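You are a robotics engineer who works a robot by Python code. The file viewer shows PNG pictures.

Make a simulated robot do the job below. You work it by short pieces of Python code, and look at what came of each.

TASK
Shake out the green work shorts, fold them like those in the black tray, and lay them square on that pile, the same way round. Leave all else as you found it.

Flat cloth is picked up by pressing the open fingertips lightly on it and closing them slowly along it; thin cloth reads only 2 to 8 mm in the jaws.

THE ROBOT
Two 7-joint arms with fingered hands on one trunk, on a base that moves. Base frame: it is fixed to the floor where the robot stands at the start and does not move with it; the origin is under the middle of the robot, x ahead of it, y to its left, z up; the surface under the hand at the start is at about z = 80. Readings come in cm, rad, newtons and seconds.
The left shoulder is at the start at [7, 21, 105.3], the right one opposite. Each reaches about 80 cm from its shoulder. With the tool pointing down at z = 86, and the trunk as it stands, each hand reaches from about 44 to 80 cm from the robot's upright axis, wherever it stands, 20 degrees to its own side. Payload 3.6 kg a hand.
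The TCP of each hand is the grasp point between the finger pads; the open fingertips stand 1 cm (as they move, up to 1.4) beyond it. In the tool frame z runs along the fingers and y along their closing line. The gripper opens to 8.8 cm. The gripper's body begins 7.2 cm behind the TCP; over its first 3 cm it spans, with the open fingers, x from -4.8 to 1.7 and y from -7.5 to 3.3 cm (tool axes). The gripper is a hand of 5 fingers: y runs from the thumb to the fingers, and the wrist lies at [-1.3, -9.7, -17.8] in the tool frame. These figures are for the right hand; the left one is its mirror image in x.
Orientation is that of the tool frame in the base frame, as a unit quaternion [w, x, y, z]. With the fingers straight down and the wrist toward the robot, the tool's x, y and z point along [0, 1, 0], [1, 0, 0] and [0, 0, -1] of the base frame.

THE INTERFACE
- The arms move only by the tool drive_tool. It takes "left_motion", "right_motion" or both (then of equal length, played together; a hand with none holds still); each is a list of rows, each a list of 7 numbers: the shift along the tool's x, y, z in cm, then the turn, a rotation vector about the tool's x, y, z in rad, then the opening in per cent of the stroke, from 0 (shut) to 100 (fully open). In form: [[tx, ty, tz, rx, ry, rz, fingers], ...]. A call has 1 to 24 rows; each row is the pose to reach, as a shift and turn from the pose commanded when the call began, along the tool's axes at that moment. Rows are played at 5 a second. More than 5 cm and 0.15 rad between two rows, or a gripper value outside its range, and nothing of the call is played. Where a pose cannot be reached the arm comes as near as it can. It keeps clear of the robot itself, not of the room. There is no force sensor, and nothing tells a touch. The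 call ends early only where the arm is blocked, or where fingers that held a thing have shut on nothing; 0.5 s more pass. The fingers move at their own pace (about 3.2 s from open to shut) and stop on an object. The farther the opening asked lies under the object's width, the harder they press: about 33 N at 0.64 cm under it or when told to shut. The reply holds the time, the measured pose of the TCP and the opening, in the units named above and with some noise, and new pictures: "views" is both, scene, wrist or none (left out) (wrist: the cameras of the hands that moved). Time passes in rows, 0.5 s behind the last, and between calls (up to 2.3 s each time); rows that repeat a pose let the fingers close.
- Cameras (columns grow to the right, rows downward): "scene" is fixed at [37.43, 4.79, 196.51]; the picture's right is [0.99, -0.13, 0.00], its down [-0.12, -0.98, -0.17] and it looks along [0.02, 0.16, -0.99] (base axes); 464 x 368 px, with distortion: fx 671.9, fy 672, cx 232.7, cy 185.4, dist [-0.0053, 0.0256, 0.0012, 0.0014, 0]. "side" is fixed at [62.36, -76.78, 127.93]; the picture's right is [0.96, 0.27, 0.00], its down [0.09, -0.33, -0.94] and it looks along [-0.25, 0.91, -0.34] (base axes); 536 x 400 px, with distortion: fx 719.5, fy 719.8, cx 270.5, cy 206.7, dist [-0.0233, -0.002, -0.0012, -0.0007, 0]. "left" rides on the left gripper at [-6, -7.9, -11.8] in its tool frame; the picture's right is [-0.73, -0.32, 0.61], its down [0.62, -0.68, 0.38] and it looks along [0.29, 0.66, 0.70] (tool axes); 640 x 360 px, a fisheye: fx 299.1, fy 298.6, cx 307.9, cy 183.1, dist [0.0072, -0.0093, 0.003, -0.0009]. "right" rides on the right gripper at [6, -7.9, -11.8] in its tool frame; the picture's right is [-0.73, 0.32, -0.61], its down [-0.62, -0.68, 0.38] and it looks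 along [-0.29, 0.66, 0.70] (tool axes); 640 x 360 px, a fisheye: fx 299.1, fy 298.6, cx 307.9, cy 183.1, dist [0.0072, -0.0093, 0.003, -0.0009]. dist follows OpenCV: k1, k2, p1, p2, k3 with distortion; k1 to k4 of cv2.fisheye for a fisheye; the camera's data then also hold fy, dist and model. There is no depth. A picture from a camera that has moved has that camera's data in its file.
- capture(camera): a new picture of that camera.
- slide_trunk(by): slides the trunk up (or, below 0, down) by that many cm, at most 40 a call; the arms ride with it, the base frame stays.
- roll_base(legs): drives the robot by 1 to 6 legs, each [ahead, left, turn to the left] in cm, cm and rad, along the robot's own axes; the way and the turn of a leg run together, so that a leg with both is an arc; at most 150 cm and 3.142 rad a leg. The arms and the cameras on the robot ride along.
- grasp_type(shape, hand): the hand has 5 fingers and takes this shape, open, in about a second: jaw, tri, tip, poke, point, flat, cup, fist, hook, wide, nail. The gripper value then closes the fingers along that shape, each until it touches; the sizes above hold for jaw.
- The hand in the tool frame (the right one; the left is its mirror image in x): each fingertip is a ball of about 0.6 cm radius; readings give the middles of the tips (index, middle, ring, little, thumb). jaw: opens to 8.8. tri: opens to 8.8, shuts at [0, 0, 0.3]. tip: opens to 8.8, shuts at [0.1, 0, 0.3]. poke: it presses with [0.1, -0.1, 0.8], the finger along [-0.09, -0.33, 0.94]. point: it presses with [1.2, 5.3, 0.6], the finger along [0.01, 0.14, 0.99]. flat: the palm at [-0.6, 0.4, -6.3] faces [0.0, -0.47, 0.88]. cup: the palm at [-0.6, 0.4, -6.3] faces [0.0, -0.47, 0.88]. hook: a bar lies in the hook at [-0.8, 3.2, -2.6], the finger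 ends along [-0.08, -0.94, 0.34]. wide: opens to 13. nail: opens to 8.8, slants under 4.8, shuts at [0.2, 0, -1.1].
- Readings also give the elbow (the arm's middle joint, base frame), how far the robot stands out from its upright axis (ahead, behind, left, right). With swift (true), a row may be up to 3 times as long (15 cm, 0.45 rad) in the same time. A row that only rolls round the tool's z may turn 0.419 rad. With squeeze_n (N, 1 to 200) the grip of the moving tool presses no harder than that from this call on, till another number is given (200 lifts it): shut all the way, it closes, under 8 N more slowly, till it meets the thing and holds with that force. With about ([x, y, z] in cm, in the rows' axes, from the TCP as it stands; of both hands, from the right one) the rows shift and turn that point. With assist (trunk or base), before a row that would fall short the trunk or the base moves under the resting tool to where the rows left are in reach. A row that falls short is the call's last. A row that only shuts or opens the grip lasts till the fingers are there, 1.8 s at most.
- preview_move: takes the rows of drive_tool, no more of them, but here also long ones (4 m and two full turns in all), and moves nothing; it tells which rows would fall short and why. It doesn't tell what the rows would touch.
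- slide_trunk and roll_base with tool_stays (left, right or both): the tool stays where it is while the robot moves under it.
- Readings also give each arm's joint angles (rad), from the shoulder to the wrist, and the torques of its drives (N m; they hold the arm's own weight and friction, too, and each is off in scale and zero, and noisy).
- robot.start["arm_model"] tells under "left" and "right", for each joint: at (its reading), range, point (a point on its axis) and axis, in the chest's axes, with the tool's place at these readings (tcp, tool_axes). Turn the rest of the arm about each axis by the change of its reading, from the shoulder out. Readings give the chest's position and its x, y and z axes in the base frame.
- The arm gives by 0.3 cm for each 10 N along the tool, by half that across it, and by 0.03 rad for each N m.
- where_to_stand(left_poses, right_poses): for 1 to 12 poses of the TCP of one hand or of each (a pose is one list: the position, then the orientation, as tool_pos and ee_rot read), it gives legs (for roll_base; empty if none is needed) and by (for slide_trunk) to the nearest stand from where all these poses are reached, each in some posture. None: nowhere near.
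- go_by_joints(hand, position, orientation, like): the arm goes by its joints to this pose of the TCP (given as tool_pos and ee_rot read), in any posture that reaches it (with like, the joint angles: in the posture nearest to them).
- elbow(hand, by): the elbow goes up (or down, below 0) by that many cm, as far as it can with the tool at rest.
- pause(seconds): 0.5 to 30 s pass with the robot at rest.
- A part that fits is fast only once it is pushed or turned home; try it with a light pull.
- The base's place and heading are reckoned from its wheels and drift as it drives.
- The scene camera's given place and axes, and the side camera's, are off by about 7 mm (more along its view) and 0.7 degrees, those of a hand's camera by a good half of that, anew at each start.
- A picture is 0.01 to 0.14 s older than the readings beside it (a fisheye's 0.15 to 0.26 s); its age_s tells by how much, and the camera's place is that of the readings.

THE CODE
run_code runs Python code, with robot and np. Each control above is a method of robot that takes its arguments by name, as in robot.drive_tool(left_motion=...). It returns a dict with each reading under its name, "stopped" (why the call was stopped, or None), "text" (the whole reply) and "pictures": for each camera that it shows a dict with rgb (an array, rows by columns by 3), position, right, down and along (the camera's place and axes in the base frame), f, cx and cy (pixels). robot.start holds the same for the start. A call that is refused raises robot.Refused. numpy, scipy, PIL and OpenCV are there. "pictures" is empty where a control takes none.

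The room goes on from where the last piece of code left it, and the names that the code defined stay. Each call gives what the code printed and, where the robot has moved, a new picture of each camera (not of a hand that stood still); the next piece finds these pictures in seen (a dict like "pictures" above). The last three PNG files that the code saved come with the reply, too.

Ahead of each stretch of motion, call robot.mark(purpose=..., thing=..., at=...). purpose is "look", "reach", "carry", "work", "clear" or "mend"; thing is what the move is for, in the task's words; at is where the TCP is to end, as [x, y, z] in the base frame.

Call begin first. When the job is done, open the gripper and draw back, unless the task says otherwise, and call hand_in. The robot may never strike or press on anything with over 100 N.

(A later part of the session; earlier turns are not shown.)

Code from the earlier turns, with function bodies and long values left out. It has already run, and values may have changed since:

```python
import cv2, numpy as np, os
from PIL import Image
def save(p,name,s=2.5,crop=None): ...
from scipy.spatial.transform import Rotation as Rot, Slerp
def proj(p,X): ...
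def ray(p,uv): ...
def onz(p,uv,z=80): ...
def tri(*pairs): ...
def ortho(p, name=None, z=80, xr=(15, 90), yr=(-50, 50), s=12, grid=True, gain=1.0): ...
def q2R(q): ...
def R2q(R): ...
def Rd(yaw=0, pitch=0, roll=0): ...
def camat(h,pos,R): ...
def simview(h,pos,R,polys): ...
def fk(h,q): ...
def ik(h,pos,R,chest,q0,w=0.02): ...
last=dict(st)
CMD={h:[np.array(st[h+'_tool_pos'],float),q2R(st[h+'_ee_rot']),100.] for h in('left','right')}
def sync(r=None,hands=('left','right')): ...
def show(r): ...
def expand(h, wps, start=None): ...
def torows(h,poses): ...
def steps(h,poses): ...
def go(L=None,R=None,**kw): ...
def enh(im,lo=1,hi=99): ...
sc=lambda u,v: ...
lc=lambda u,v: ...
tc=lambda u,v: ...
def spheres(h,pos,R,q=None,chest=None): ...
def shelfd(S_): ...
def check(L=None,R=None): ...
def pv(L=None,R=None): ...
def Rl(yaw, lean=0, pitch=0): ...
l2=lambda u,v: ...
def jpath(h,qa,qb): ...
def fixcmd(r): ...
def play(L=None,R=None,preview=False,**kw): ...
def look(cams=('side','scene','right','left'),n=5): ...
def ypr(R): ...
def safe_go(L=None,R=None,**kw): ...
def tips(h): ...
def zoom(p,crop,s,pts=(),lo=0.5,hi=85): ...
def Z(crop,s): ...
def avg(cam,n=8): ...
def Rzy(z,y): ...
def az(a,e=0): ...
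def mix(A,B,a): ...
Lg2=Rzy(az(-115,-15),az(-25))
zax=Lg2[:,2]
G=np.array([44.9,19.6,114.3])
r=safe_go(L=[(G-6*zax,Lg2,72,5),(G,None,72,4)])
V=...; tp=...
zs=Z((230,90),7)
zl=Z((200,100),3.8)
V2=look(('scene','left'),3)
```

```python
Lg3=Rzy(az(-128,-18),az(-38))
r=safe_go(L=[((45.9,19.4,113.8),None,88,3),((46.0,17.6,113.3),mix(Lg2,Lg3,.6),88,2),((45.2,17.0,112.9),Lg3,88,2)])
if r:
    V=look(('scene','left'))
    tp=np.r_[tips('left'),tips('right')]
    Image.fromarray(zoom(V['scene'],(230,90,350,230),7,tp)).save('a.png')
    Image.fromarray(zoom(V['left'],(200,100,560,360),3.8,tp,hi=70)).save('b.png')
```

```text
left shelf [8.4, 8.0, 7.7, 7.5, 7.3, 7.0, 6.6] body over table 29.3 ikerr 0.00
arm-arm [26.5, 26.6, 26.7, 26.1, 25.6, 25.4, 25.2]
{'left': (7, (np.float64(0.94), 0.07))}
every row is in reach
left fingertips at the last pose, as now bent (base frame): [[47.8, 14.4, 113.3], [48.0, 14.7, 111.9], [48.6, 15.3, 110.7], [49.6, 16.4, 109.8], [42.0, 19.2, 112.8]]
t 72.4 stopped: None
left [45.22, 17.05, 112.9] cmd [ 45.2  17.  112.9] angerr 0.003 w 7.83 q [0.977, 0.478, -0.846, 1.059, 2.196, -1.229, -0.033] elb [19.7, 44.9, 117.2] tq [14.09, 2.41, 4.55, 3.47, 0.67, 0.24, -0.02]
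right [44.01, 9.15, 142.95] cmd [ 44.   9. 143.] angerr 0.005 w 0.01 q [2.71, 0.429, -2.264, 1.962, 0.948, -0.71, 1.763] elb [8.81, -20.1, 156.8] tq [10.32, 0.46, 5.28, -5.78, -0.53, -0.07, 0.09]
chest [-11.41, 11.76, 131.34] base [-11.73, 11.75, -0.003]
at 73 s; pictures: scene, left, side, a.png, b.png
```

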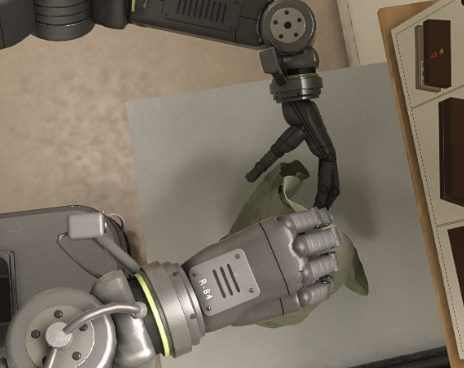

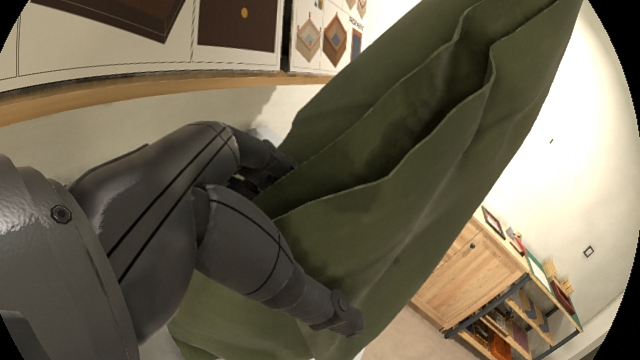

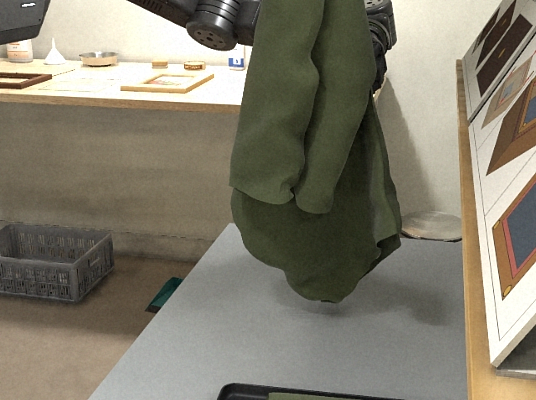

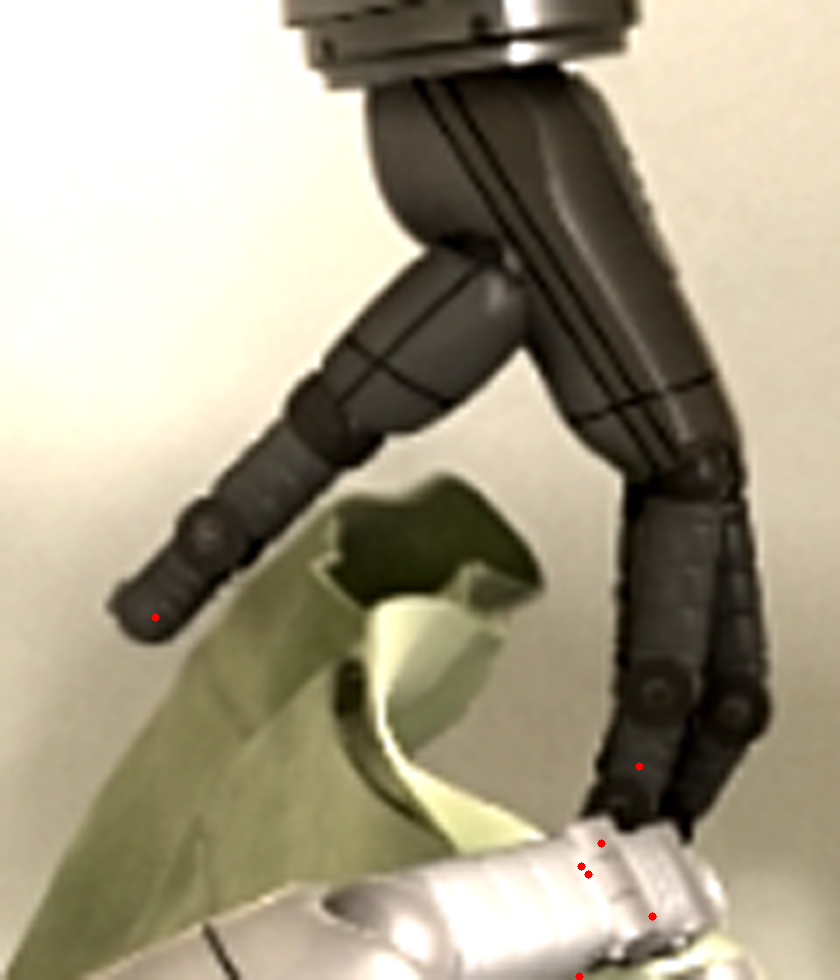

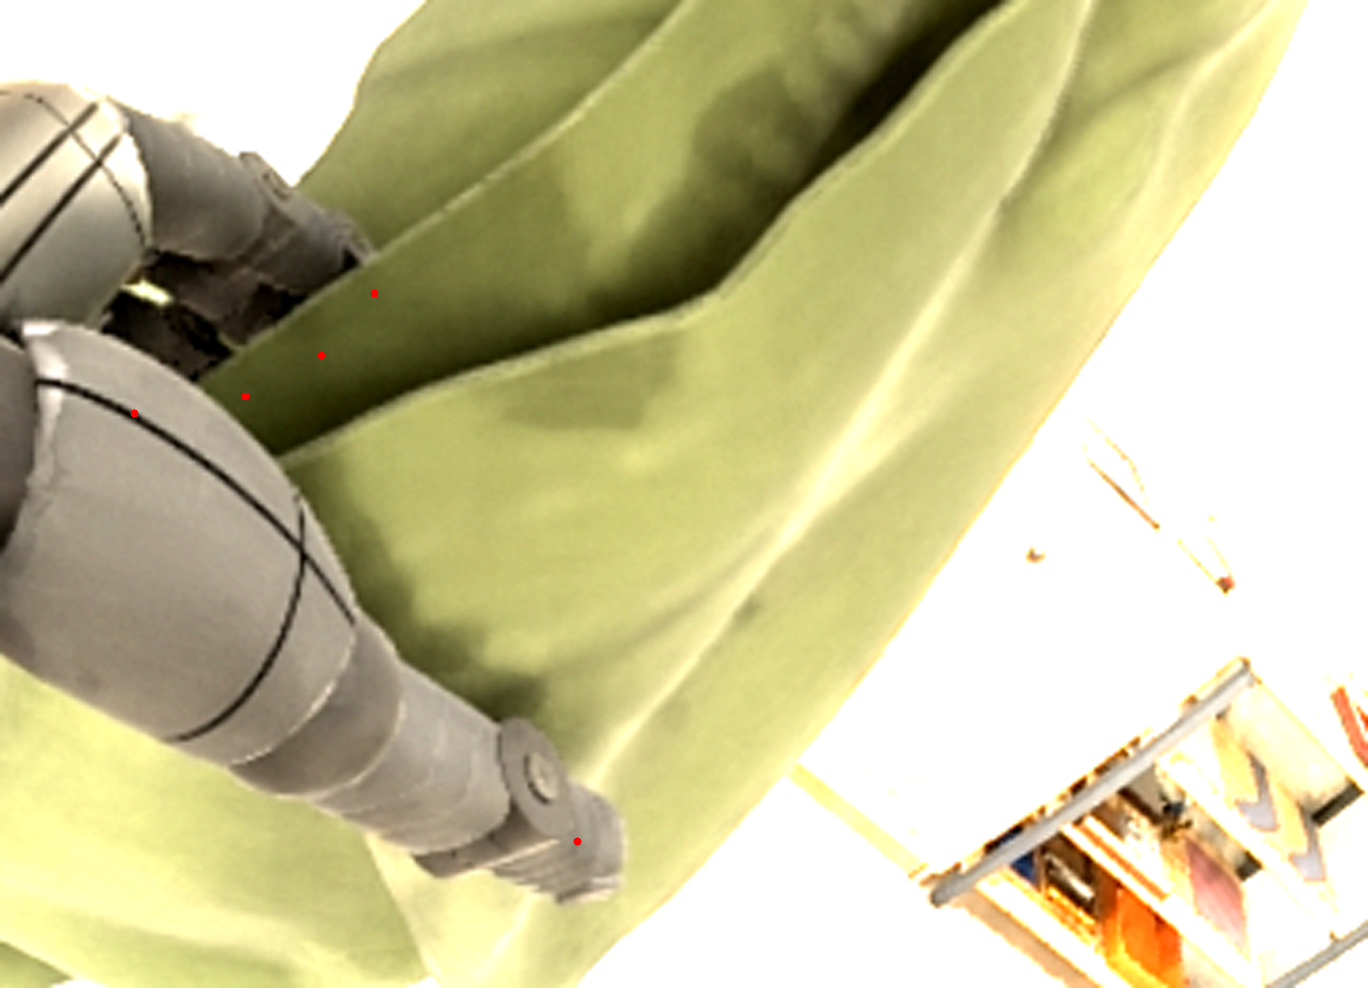

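```python
r=go(L=[((45.4,17.9,113.0),None,50,5),(None,None,0,6),(None,None,0,5)])
print(r['left_fingertips'])
V=look(('scene','left'))
tp=np.r_[tips('left'),tips('right')]
Image.fromarray(zoom(V['scene'],(230,90,350,230),7,tp)).save('a.png')
Image.fromarray(zoom(V['left'],(200,100,560,360),3.8,tp,hi=70)).save('b.png')
```

```text
t 78.7 stopped: None
left [45.41, 17.89, 113.01] cmd [ 45.4  17.9 113. ] angerr 0.003 w 0.03 q [0.983, 0.485, -0.838, 1.042, 2.199, -1.25, -0.04] elb [19.7, 45.1, 117.4] tq [14.29, 2.13, 4.32, 2.99, 0.77, 0.11, -0.09]
right [44.01, 9.16, 142.95] cmd [ 44.   9. 143.] angerr 0.005 w 0.01 q [2.71, 0.429, -2.264, 1.962, 0.948, -0.71, 1.763] elb [8.81, -20.1, 156.8] tq [10.53, 0.79, 4.84, -6.0, -0.58, -0.09, 0.1]
chest [-11.41, 11.76, 131.34] base [-11.72, 11.75, -0.003]
[[-0.64, 1.13, 0.44], [1.15, 0.25, 0.22], [2.31, 0.03, 0.06], [3.63, 0.2, -0.92], [-0.13, 0.29, -0.17]]
at 79 s; pictures: scene, left, side, a.png, b.png
```

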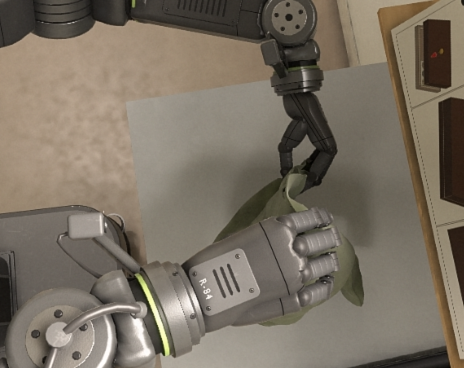

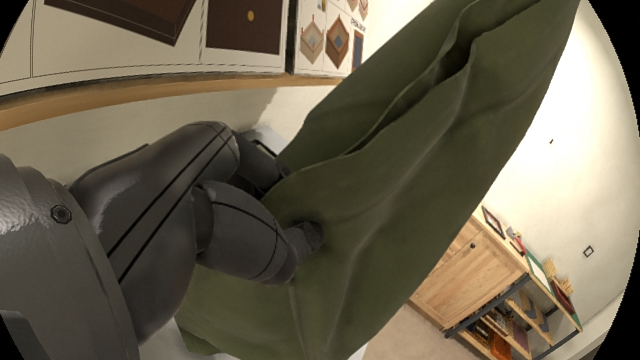

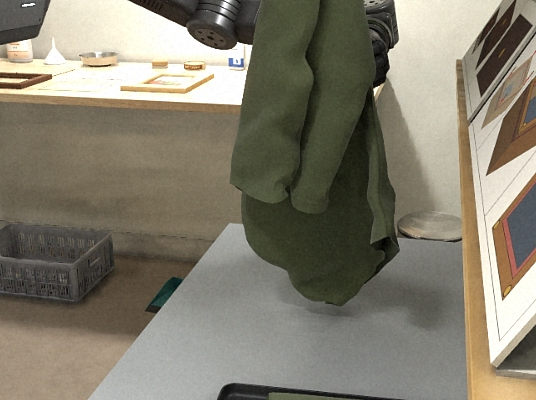

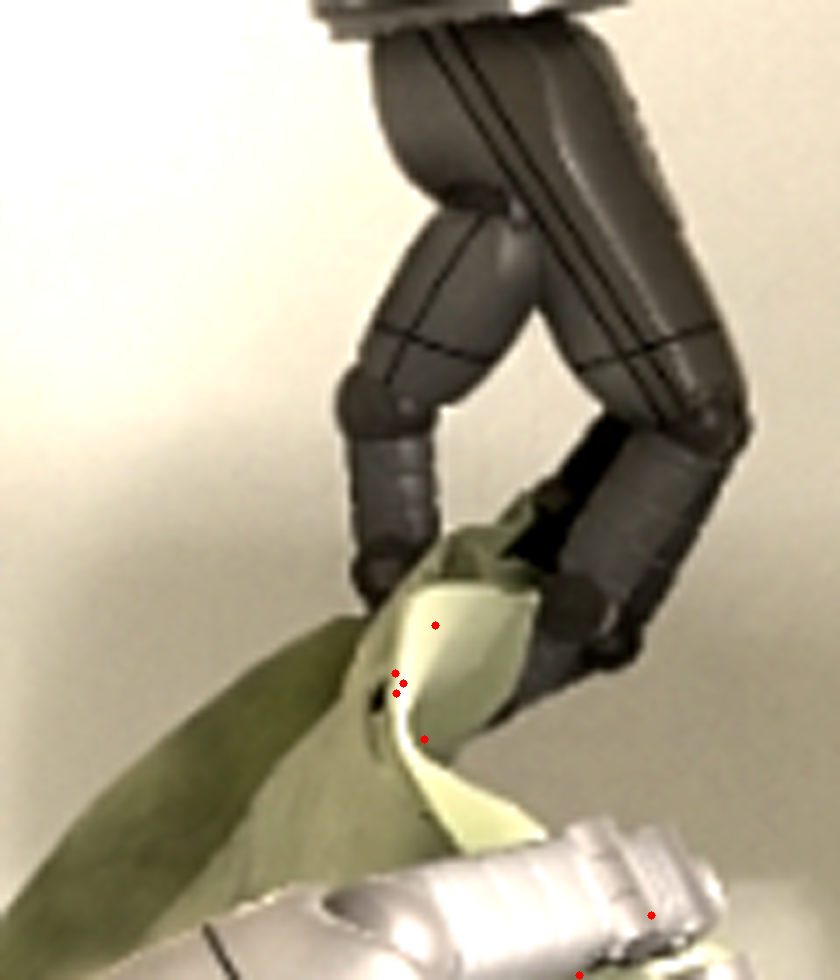

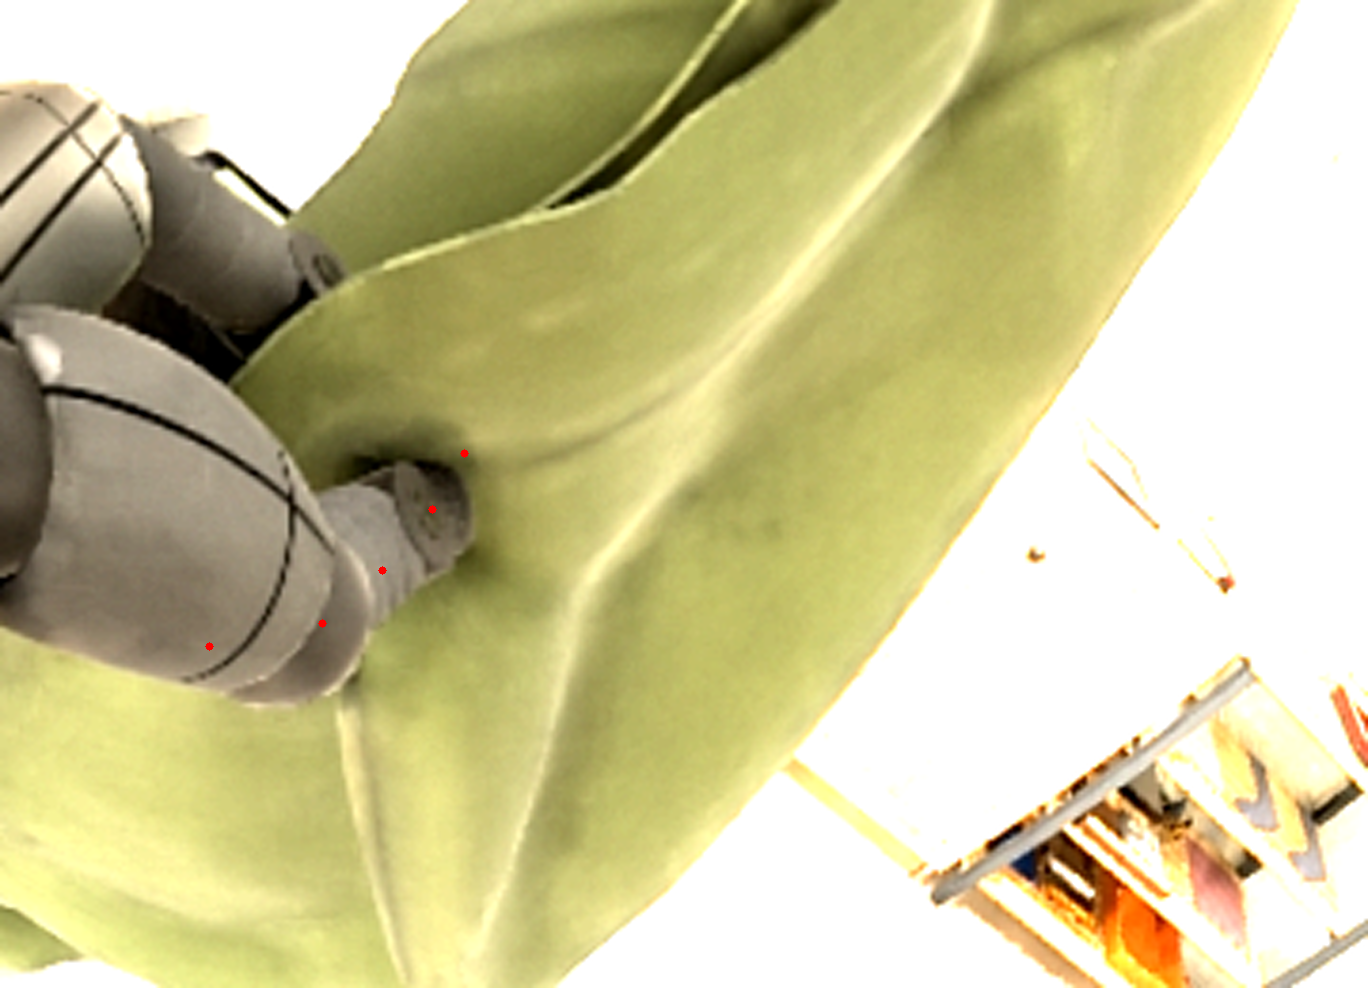

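```python
pL,RL,_=CMD['left']; pR,RR,_=CMD['right']
n=16; l=[];rr=[]
c0=(pL+pR)/2; c1=np.array([38,15,137.]); d0=(pL-pR)/np.linalg.norm(pL-pR); d1=np.array([0,1.,0])
rv=np.cross(d0,d1); rv=rv/np.linalg.norm(rv)*np.arccos(d0@d1)
for i in range(1,n+1):
    a=i/n; d=Rot.from_rotvec(rv*a).apply(d0); c=c0+(c1-c0)*a; s=(31.2-0.7*min(1,4*a))/2
    l.append((c+d*s,mix(RL,Rd(0,30),a),0)); rr.append((c-d*s,mix(RR,Rd(0,30),a),0))
def safe_play(l=None,r_=None,**kw):
    check(l,r_); p=play(l,r_,preview=True)
    if 'every row is in reach' not in p['text']: print('NOT PLAYED'); return None
    return play(l,r_,**kw)
robot.mark(purpose='work',thing='green work shorts (spread by the waistband)',at=[38,30,137])
r=safe_play(l,rr)
if r:
    V=look()
    Image.fromarray(zoom(V['side'],(130,0,430,330),3.2)).save('a.png')
    Image.fromarray(zoom(V['left'],(0,0,640,360),2)).save('b.png')
    Image.fromarray(zoom(V['right'],(0,0,640,360),2)).save('c.png')
```

```text
left shelf [8.1, 8.6, 9.1, 9.6, 10.2, 10.9, 11.6, 12.3, 13.1, 13.7, 14.2, 14.8, 15.4, 16.1, 16.8, 17.5] body over table 30.9 ikerr 0.00
right shelf [12.7, 13.1, 13.5, 13.9, 14.3, 14.7, 15.1, 15.5, 15.9, 16.3, 16.7, 17.0, 17.4, 17.8, 18.1, 18.4] body over table 59.9 ikerr 0.00
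arm-arm [25.9, 26.1, 26.2, 26.3, 26.2, 25.4, 24.5, 23.6, 22.7, 21.7, 20.6, 19.5, 18.3, 17.1, 15.8, 14.5]
{'left': (16, (np.float64(1.85), 0.101)), 'right': (16, (np.float64(1.11), 0.02))}
every row is in reach
left fingertips at the last pose, as now bent (base frame): [[39.1, 29.7, 137.1], [38.3, 31.4, 137.0], [38.0, 32.6, 136.9], [37.5, 33.8, 137.9], [38.1, 30.2, 137.3]]
right fingertips at the last pose, as now bent (base frame): [[39.4, 0.5, 137.3], [38.5, -1.1, 137.1], [38.1, -2.4, 137.1], [37.7, -3.7, 138.0], [38.3, 0.2, 137.4]]
t 83.7 stopped: None
left [37.9, 30.31, 136.97] cmd [ 38.    30.25 137.  ] angerr 0.006 w 0.0 q [2.086, 1.063, -1.499, 2.293, 0.998, -1.408, 1.265] elb [10.4, 58.09, 140.0] tq [9.15, -1.94, 5.31, -2.26, -0.9, 0.25, -0.05]
right [37.92, -0.13, 136.98] cmd [ 38.    -0.25 137.  ] angerr 0.005 w 0.01 q [2.608, 0.733, -2.079, 2.25, 1.091, -1.185, 1.63] elb [8.7, -28.0, 151.6] tq [9.44, -1.33, 5.76, -3.72, -0.69, -0.1, 0.04]
chest [-11.52, 11.77, 131.24] base [-11.73, 11.75, -0.003]
at 85 s; pictures: scene, right, left, side, a.png, b.png, c.png
```

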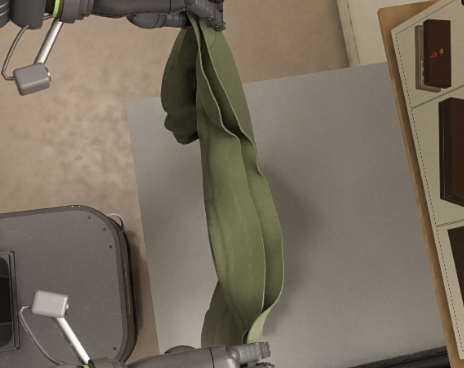

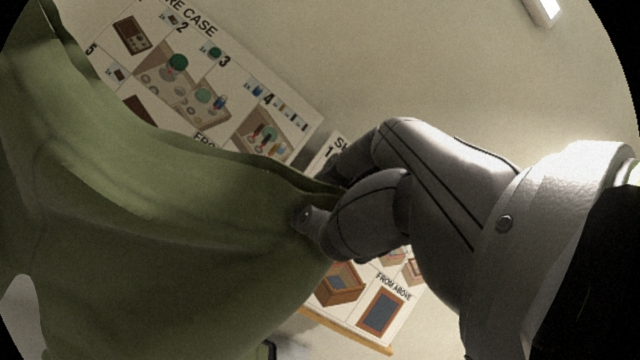

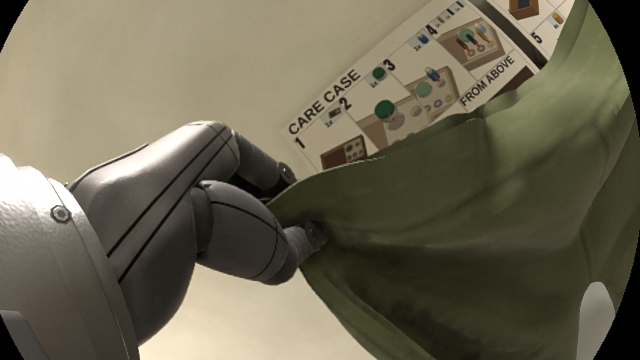

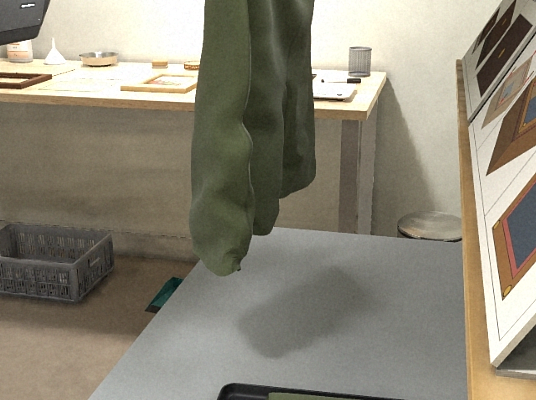

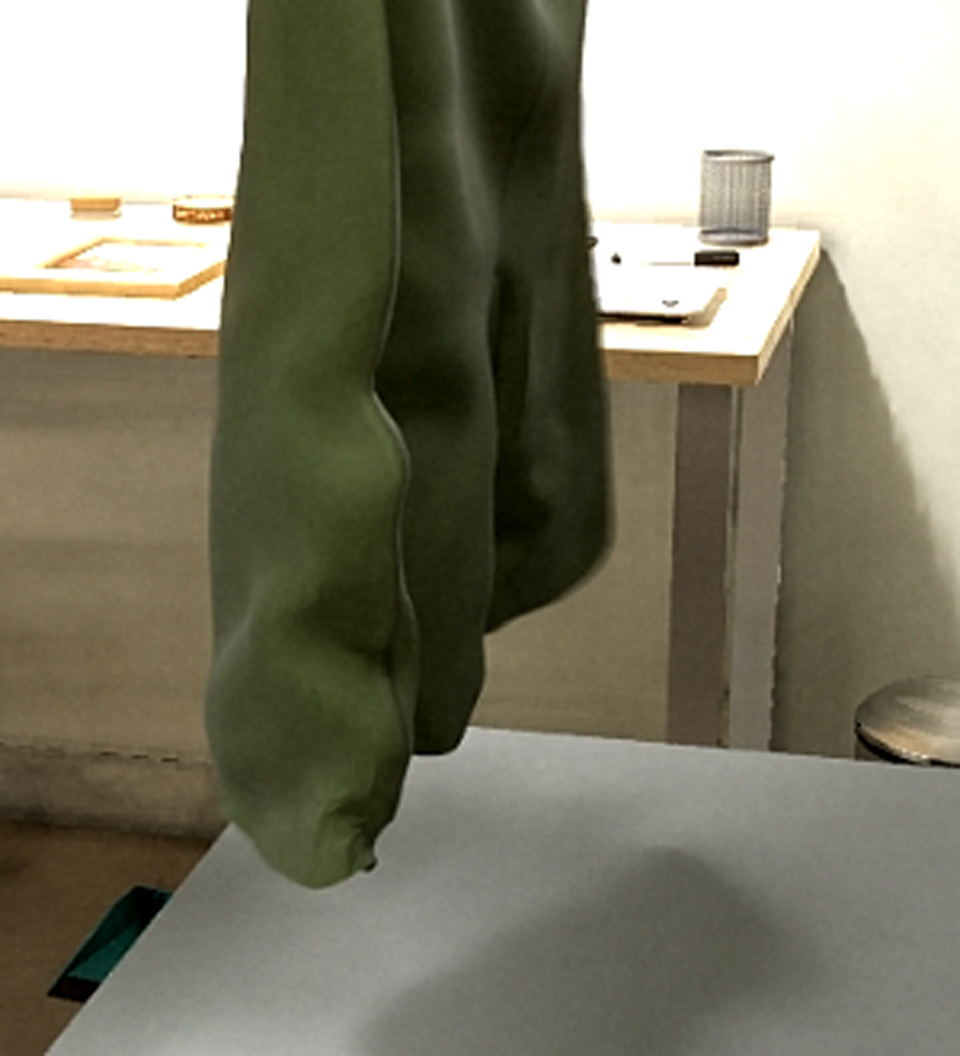

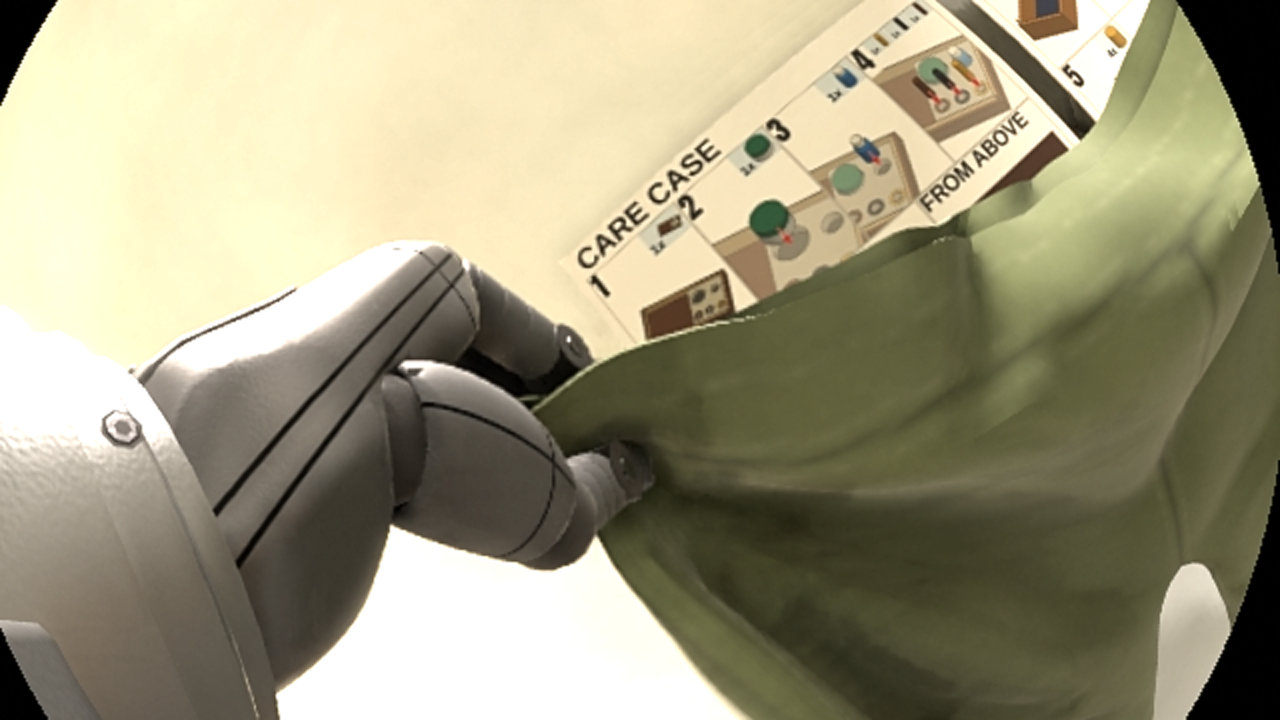

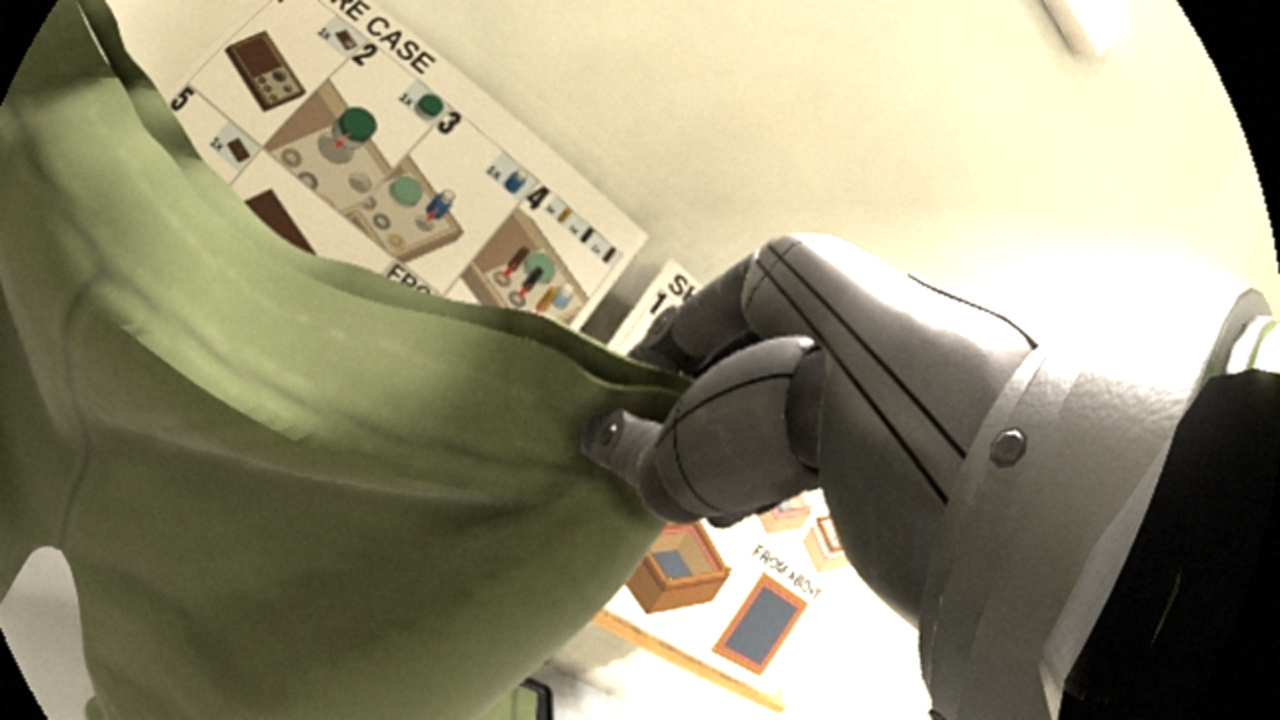

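```python
r=safe_go([((38,31.25,137),None,0,3)],[((38,-1.25,137),None,0,3)])
V=look(n=3)
Image.fromarray(zoom(V['scene'],(120,0,340,368),2.8)).save('a.png')
```

```text
left shelf [17.5, 17.5, 17.5] body over table 59.9 ikerr 0.00
right shelf [18.5, 18.5, 18.5] body over table 59.9 ikerr 0.00
arm-arm [15.2, 15.8, 16.5]
{'left': (3, (np.float64(0.33), 0.0)), 'right': (3, (np.float64(0.33), 0.0))}
every row is in reach
left fingertips at the last pose, as now bent (base frame): [[39.2, 30.6, 137.1], [38.4, 32.1, 136.9], [37.9, 33.6, 136.9], [37.5, 34.8, 137.9], [38.1, 31.1, 137.3]]
right fingertips at the last pose, as now bent (base frame): [[39.4, -0.5, 137.3], [38.5, -2.0, 137.1], [38.1, -3.4, 137.1], [37.7, -4.7, 138.0], [38.3, -0.8, 137.4]]
t 88.0 stopped: None
left [37.95, 31.26, 137.07] cmd [ 38.    31.25 137.  ] angerr 0.006 w 0.0 q [2.178, 1.094, -1.602, 2.29, 1.019, -1.353, 1.262] elb [9.0, 58.6, 140.7] tq [8.77, -2.2, 5.06, -3.17, -0.89, 0.23, -0.03]
right [37.89, -1.13, 136.99] cmd [ 38.    -1.25 137.  ] angerr 0.003 w 0.01 q [2.615, 0.77, -2.087, 2.26, 1.087, -1.178, 1.607] elb [8.3, -28.9, 151.1] tq [8.87, -2.04, 5.38, -4.22, -0.57, -0.17, 0.01]
chest [-11.52, 11.77, 131.26] base [-11.72, 11.75, -0.003]
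at 89 s; pictures: scene, right, left, side, a.png
```

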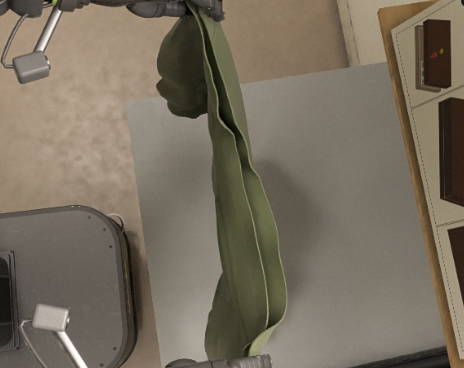

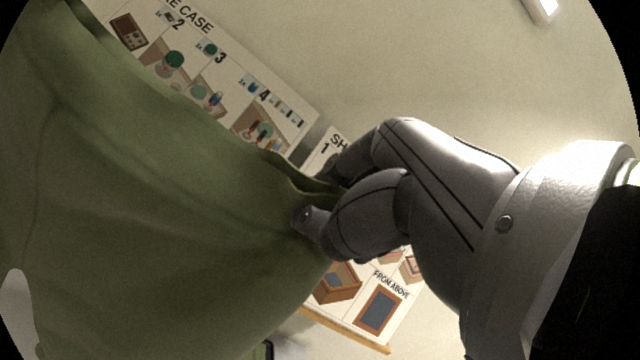

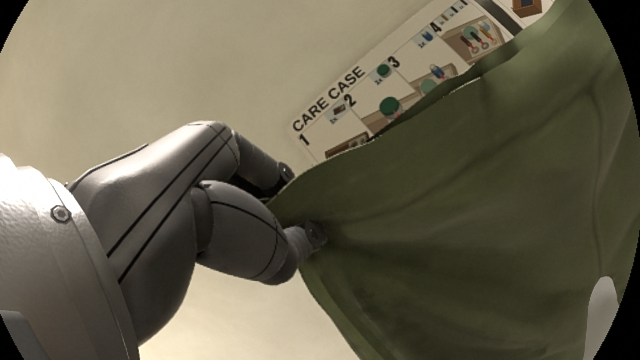

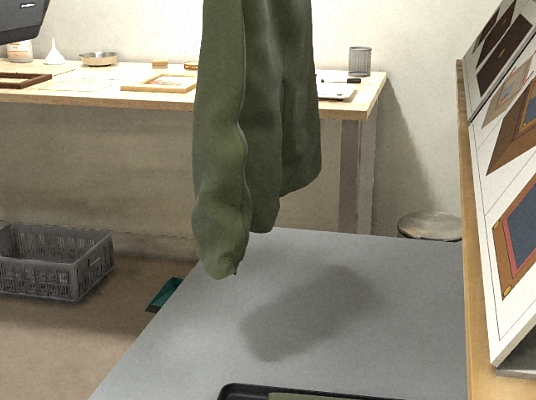

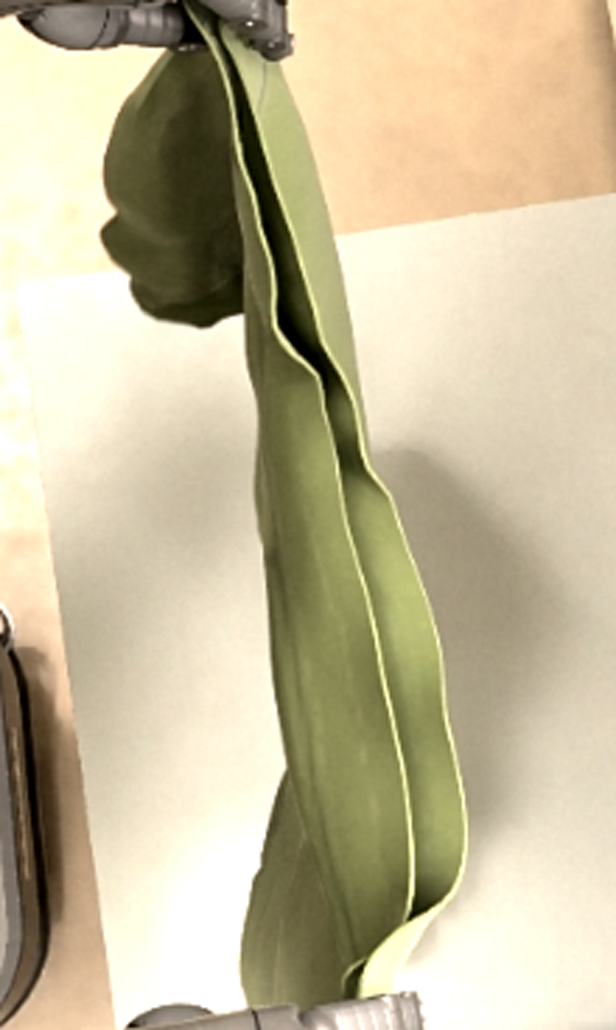

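```python
def both(seq,cy=15,half=16.6,R=None):
    R=R if R is not None else Rd(0,30)
    return [(np.array([x,cy+half,z],float),R,0) for x,z in seq],[(np.array([x,cy-half,z],float),R,0) for x,z in seq]
seq=[(39,140),(41,144),(41,144),(38,133),(38,133),(42,144),(42,144),(38,133),(38,133),(42,144),(42,144),(38,133),(38,133),(39,136),(39,136)]
l,rr=both(seq)
robot.mark(purpose='work',thing='green work shorts (shake out)',at=[39,31.6,136])
r=safe_play(l,rr,swift=True)
if r:
    V=look(n=3)
    Image.fromarray(zoom(V['scene'],(120,0,340,368),2.8)).save('a.png')
```

```text
left shelf [16.5, 14.5, 14.5, 17.5, 17.5, 13.5, 13.5, 17.5, 17.5, 13.5, 13.5, 17.5, 17.5, 16.5, 16.5] body over table 55.9 ikerr 0.00
right shelf [17.5, 15.5, 15.5, 18.5, 18.5, 14.5, 14.5, 18.5, 18.5, 14.5, 14.5, 18.5, 18.5, 17.5, 17.5] body over table 55.9 ikerr 0.00
arm-arm [17.2, 17.2, 17.2, 17.2, 17.2, 17.2, 17.2, 17.2, 17.2, 17.2, 17.2, 17.2, 17.2, 17.2, 17.2]
{'left': (15, (np.float64(11.7), 0.0)), 'right': (15, (np.float64(11.7), 0.0))}
every row is in reach
left fingertips at the last pose, as now bent (base frame): [[40.2, 30.9, 136.1], [39.5, 32.4, 135.9], [38.9, 33.9, 135.9], [38.5, 35.1, 136.9], [39.1, 31.4, 136.3]]
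right fingertips at the last pose, as now bent (base frame): [[40.4, -0.9, 136.3], [39.5, -2.4, 136.1], [39.1, -3.8, 136.1], [38.7, -5.1, 137.0], [39.3, -1.2, 136.4]]
t 92.8 stopped: None
left [38.9, 31.58, 136.03] cmd [ 39.   31.6 136. ] angerr 0.007 w 0.0 q [2.335, 1.086, -1.829, 2.278, 1.002, -1.248, 1.312] elb [7.9, 58.5, 142.3] tq [7.49, -3.02, 5.08, -2.95, -1.06, -0.01, -0.07]
right [38.87, -1.48, 136.03] cmd [ 39.   -1.6 136. ] angerr 0.005 w 0.01 q [2.594, 0.77, -2.117, 2.248, 1.045, -1.154, 1.616] elb [8.7, -28.9, 150.7] tq [9.07, -1.8, 5.42, -4.13, -0.68, -0.32, 0.06]
chest [-11.53, 11.79, 131.21] base [-11.73, 11.75, -0.003]
at 93 s; pictures: scene, right, left, side, a.png
```

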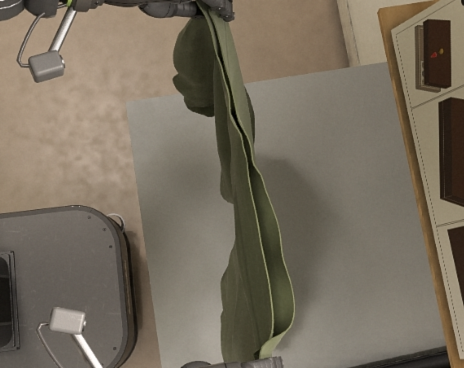

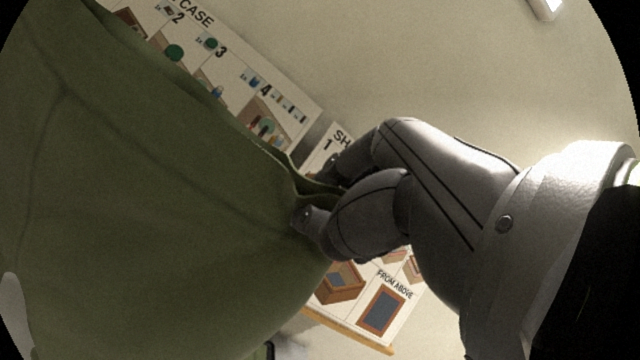

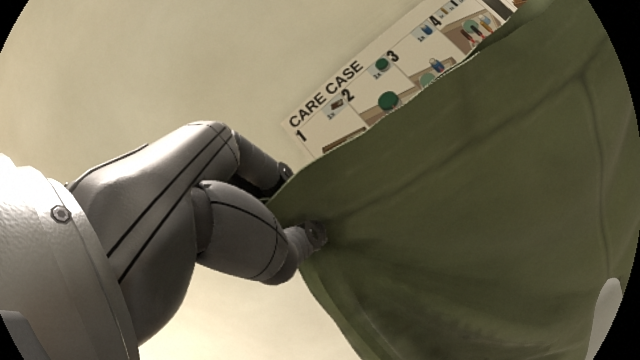

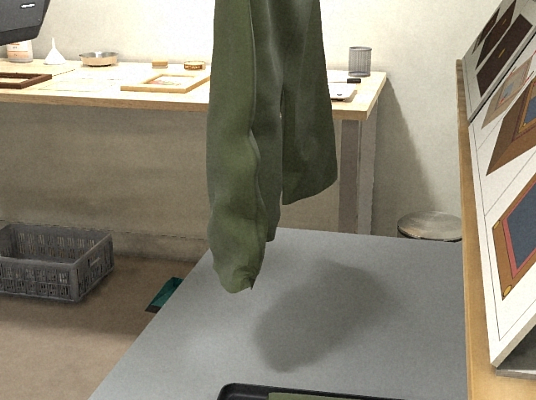

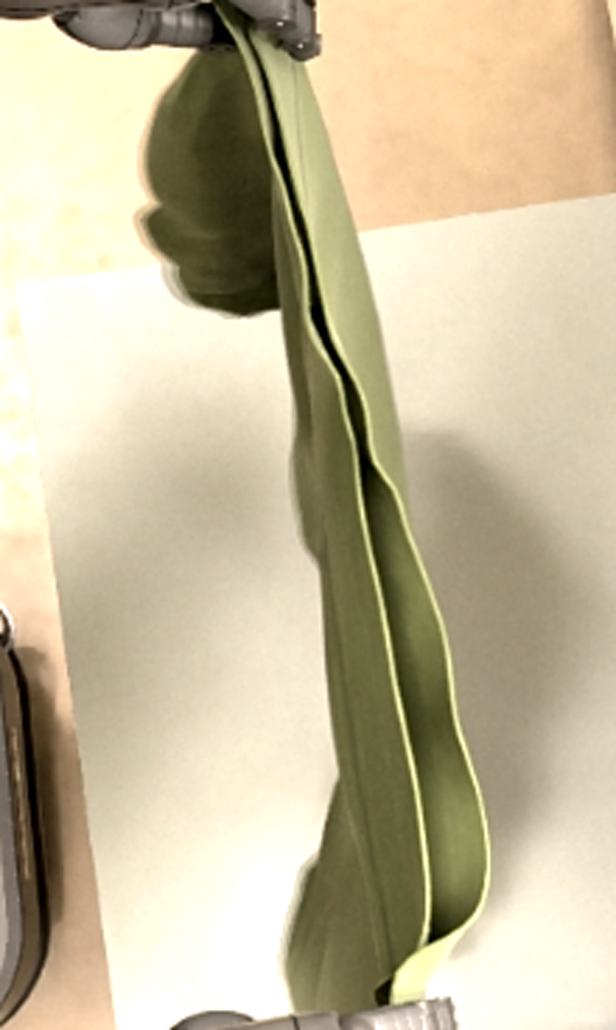

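```python
robot.mark(purpose='carry',thing='green work shorts (lay flat over the table edge)',at=[15,26,122])
r=robot.roll_base(legs=[[-23,-5,0]]); last.update(r); sync(); show(r)
V=look(('side','scene'),2)
```

```text
t 96.0 stopped: None
left [16.61, 27.07, 135.95] cmd [ 16.61  27.07 135.95] angerr 0.000 w 0.0 q [2.335, 1.087, -1.831, 2.279, 1.002, -1.248, 1.311] elb [-14.6, 54.0, 142.3] tq [8.67, -2.96, 5.77, -2.82, -0.88, -0.11, 0.0]
right [16.66, -6.02, 135.97] cmd [ 16.66  -6.02 135.97] angerr 0.000 w 0.01 q [2.592, 0.77, -2.117, 2.248, 1.04, -1.152, 1.62] elb [-13.7, -33.5, 150.7] tq [9.53, -1.47, 5.72, -3.81, -0.55, -0.36, 0.09]
chest [-33.83, 7.24, 131.21] base [-34.61, 7.25, -0.002]
at 96 s; pictures: scene, right, left, side
```

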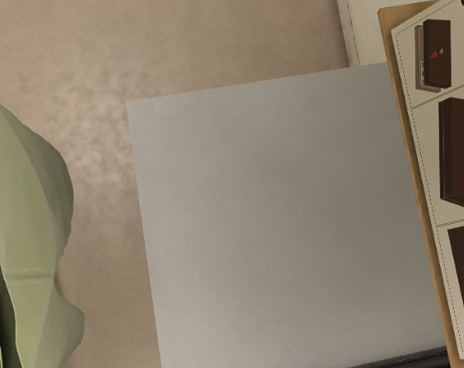

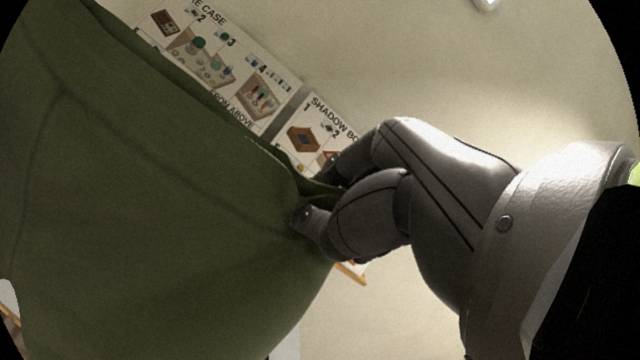

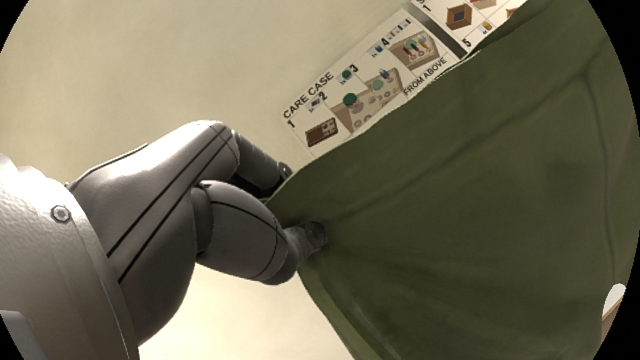

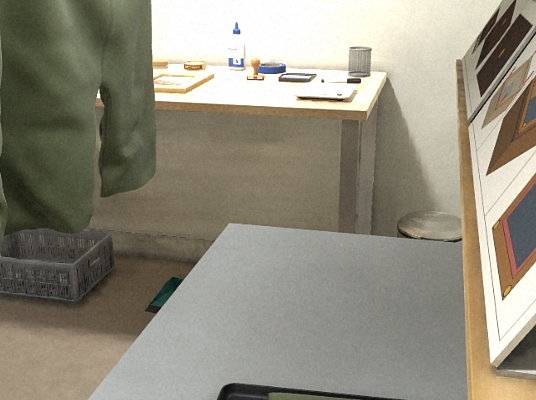

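```python
robot.mark(purpose='carry',thing='green work shorts (lay flat over the table edge)',at=[35,30,87])
r=robot.slide_trunk(by=-14); last.update(r); sync(); show(r)
HD=8.5
def pair(c,hd=HD,pitch=20,half=16.55):
    c=np.array(c,float); v=az(hd+90)*half
    return (c+v,Rd(hd,pitch)),(c-v,Rd(hd,pitch))
def path2(lst):
    wl=[];wr=[]
    for c,hd,pt,n in lst:
        a,b=pair(c,hd,pt); wl.append((a[0],a[1],0,n)); wr.append((b[0],b[1],0,n))
    return wl,wr
wl,wr=path2([((17,10,106),4,22,5),((21,10.6,97),HD,20,4),((28,11.7,90),HD,20,5),((37,13,87),HD,20,5)])
r=safe_go(wl,wr)
```

```text
t 98.3 stopped: None
left [16.43, 27.03, 122.11] cmd [ 16.43  27.03 122.11] angerr 0.000 w 0.0 q [2.335, 1.086, -1.824, 2.278, 1.005, -1.25, 1.309] elb [-14.5, 54.0, 128.3] tq [8.69, -3.15, 5.22, -3.43, -0.99, -0.08, -0.05]
right [16.53, -6.04, 122.1] cmd [ 16.53  -6.04 122.1 ] angerr 0.000 w 0.01 q [2.59, 0.771, -2.114, 2.244, 1.044, -1.154, 1.614] elb [-13.7, -33.5, 136.6] tq [9.08, -1.89, 5.05, -4.35, -0.76, -0.25, 0.11]
chest [-33.98, 7.21, 117.17] base [-34.6, 7.25, -0.002]
left shelf [39.2, 39.3, 39.4, 39.5, 39.5, 39.0, 38.6, 38.3, 38.2, 37.3, 36.4, 35.6, 34.8, 34.0, 32.6, 31.3, 30.0, 28.8, 27.6] body over table 10.2 ikerr 0.00
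right shelf [39.7, 39.3, 38.9, 38.5, 38.1, 36.9, 35.8, 34.9, 34.1, 33.3, 32.4, 31.5, 30.7, 30.0, 28.7, 27.4, 26.2, 25.1, 24.1] body over table 10.2 ikerr 0.00
arm-arm [17.1, 17.1, 17.1, 17.1, 17.1, 17.1, 17.1, 17.1, 17.1, 17.1, 17.1, 17.1, 17.1, 17.1, 17.1, 17.1, 17.1, 17.1, 17.1]
{'left': (19, (np.float64(3.23), 0.032)), 'right': (19, (np.float64(3.24), 0.031))}
every row is in reach
left fingertips at the last pose, as now bent (base frame): [[35.9, 28.9, 86.8], [35.0, 30.3, 86.7], [34.2, 31.7, 86.7], [33.8, 32.8, 87.8], [34.9, 29.2, 87.1]]
right fingertips at the last pose, as now bent (base frame): [[40.9, -2.6, 86.9], [40.2, -4.2, 86.9], [40.0, -5.6, 87.0], [40.0, -7.0, 88.0], [39.9, -3.0, 87.3]]
t 103.4 stopped: None
left [34.54, 29.32, 86.89] cmd [34.55 29.37 87.  ] angerr 0.005 w 0.0 q [1.557, 0.627, -2.101, 1.426, 0.379, -0.782, 1.784] elb [-0.9, 44.1, 115.2] tq [14.35, 2.01, 5.32, -1.44, -0.71, -0.49, -0.05]
right [39.44, -3.32, 86.96] cmd [39.45 -3.37 87.  ] angerr 0.003 w 0.01 q [1.555, 0.293, -2.192, 1.056, 0.534, -0.442, 1.649] elb [2.7, -20.6, 114.9] tq [16.93, 1.88, 5.42, -3.15, -0.2, -0.39, 0.06]
chest [-33.84, 7.23, 117.02] base [-34.6, 7.25, -0.002]
at 103 s; pictures: scene, right, left, side
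```

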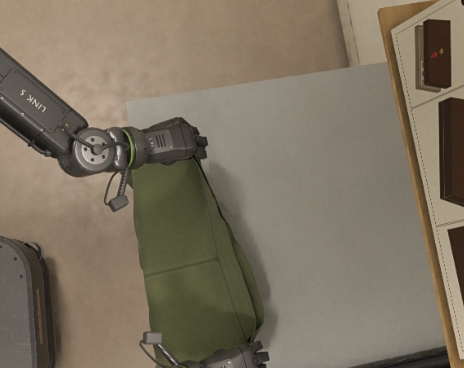

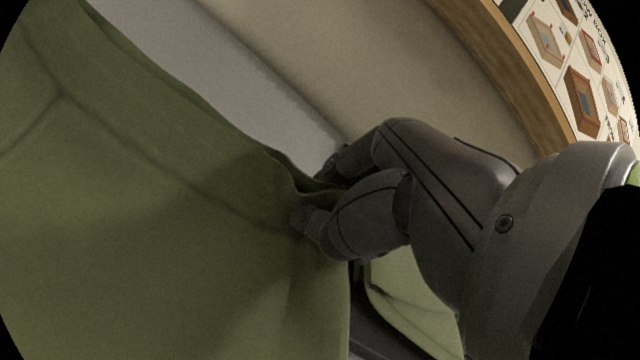

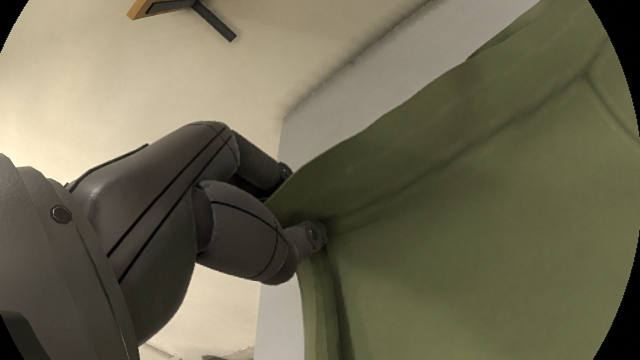

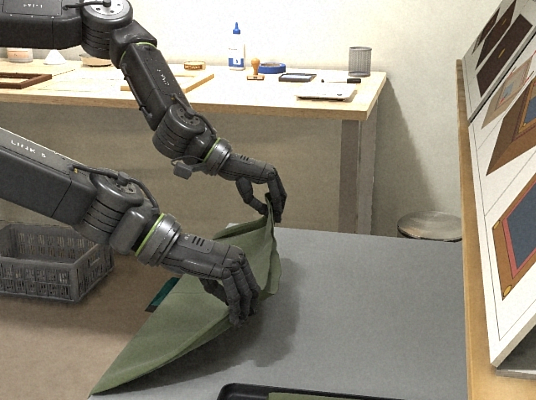

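```python
for h in('left','right'):
    print(h,[round(shelfd(spheres(h,CMD[h][0]+np.array([a,a*.15,0]),CMD[h][1])),1) for a in (10,20,25,30,33)])
robot.mark(purpose='carry',thing='green work shorts (lay flat over the table edge)',at=[63.5,33.8,87])
r=robot.roll_base(legs=[[29,4.5,0]]); last.update(r); sync(); show(r)
V=look(n=4)
tp=np.r_[tips('left'),tips('right')]
Image.fromarray(zoom(V['scene'],(60,30,464,368),3,tp,hi=97)).save('a.png')
Image.fromarray(zoom(V['side'],(60,150,500,400),3,tp,hi=97)).save('b.png')
```

```text
left [np.float64(20.4), np.float64(14.6), np.float64(11.8), np.float64(8.5), np.float64(6.3)]
right [np.float64(17.7), np.float64(12.2), np.float64(9.2), np.float64(5.5), np.float64(3.9)]
t 106.3 stopped: None
left [63.42, 32.96, 86.83] cmd [63.42 32.96 86.83] angerr 0.000 w 0.0 q [1.557, 0.627, -2.101, 1.426, 0.375, -0.782, 1.785] elb [28.1, 48.0, 115.2] tq [15.08, 1.72, 4.7, -1.71, -0.63, -0.45, 0.0]
right [68.04, 0.22, 86.88] cmd [68.04  0.22 86.88] angerr 0.000 w 0.01 q [1.553, 0.293, -2.192, 1.054, 0.531, -0.442, 1.651] elb [31.0, -16.7, 114.8] tq [17.46, 1.8, 5.38, -2.77, -0.19, -0.33, 0.03]
chest [-5.15, 11.49, 117.02] base [-5.72, 11.46, -0.015]
at 107 s; pictures: scene, right, left, side, a.png, b.png
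```

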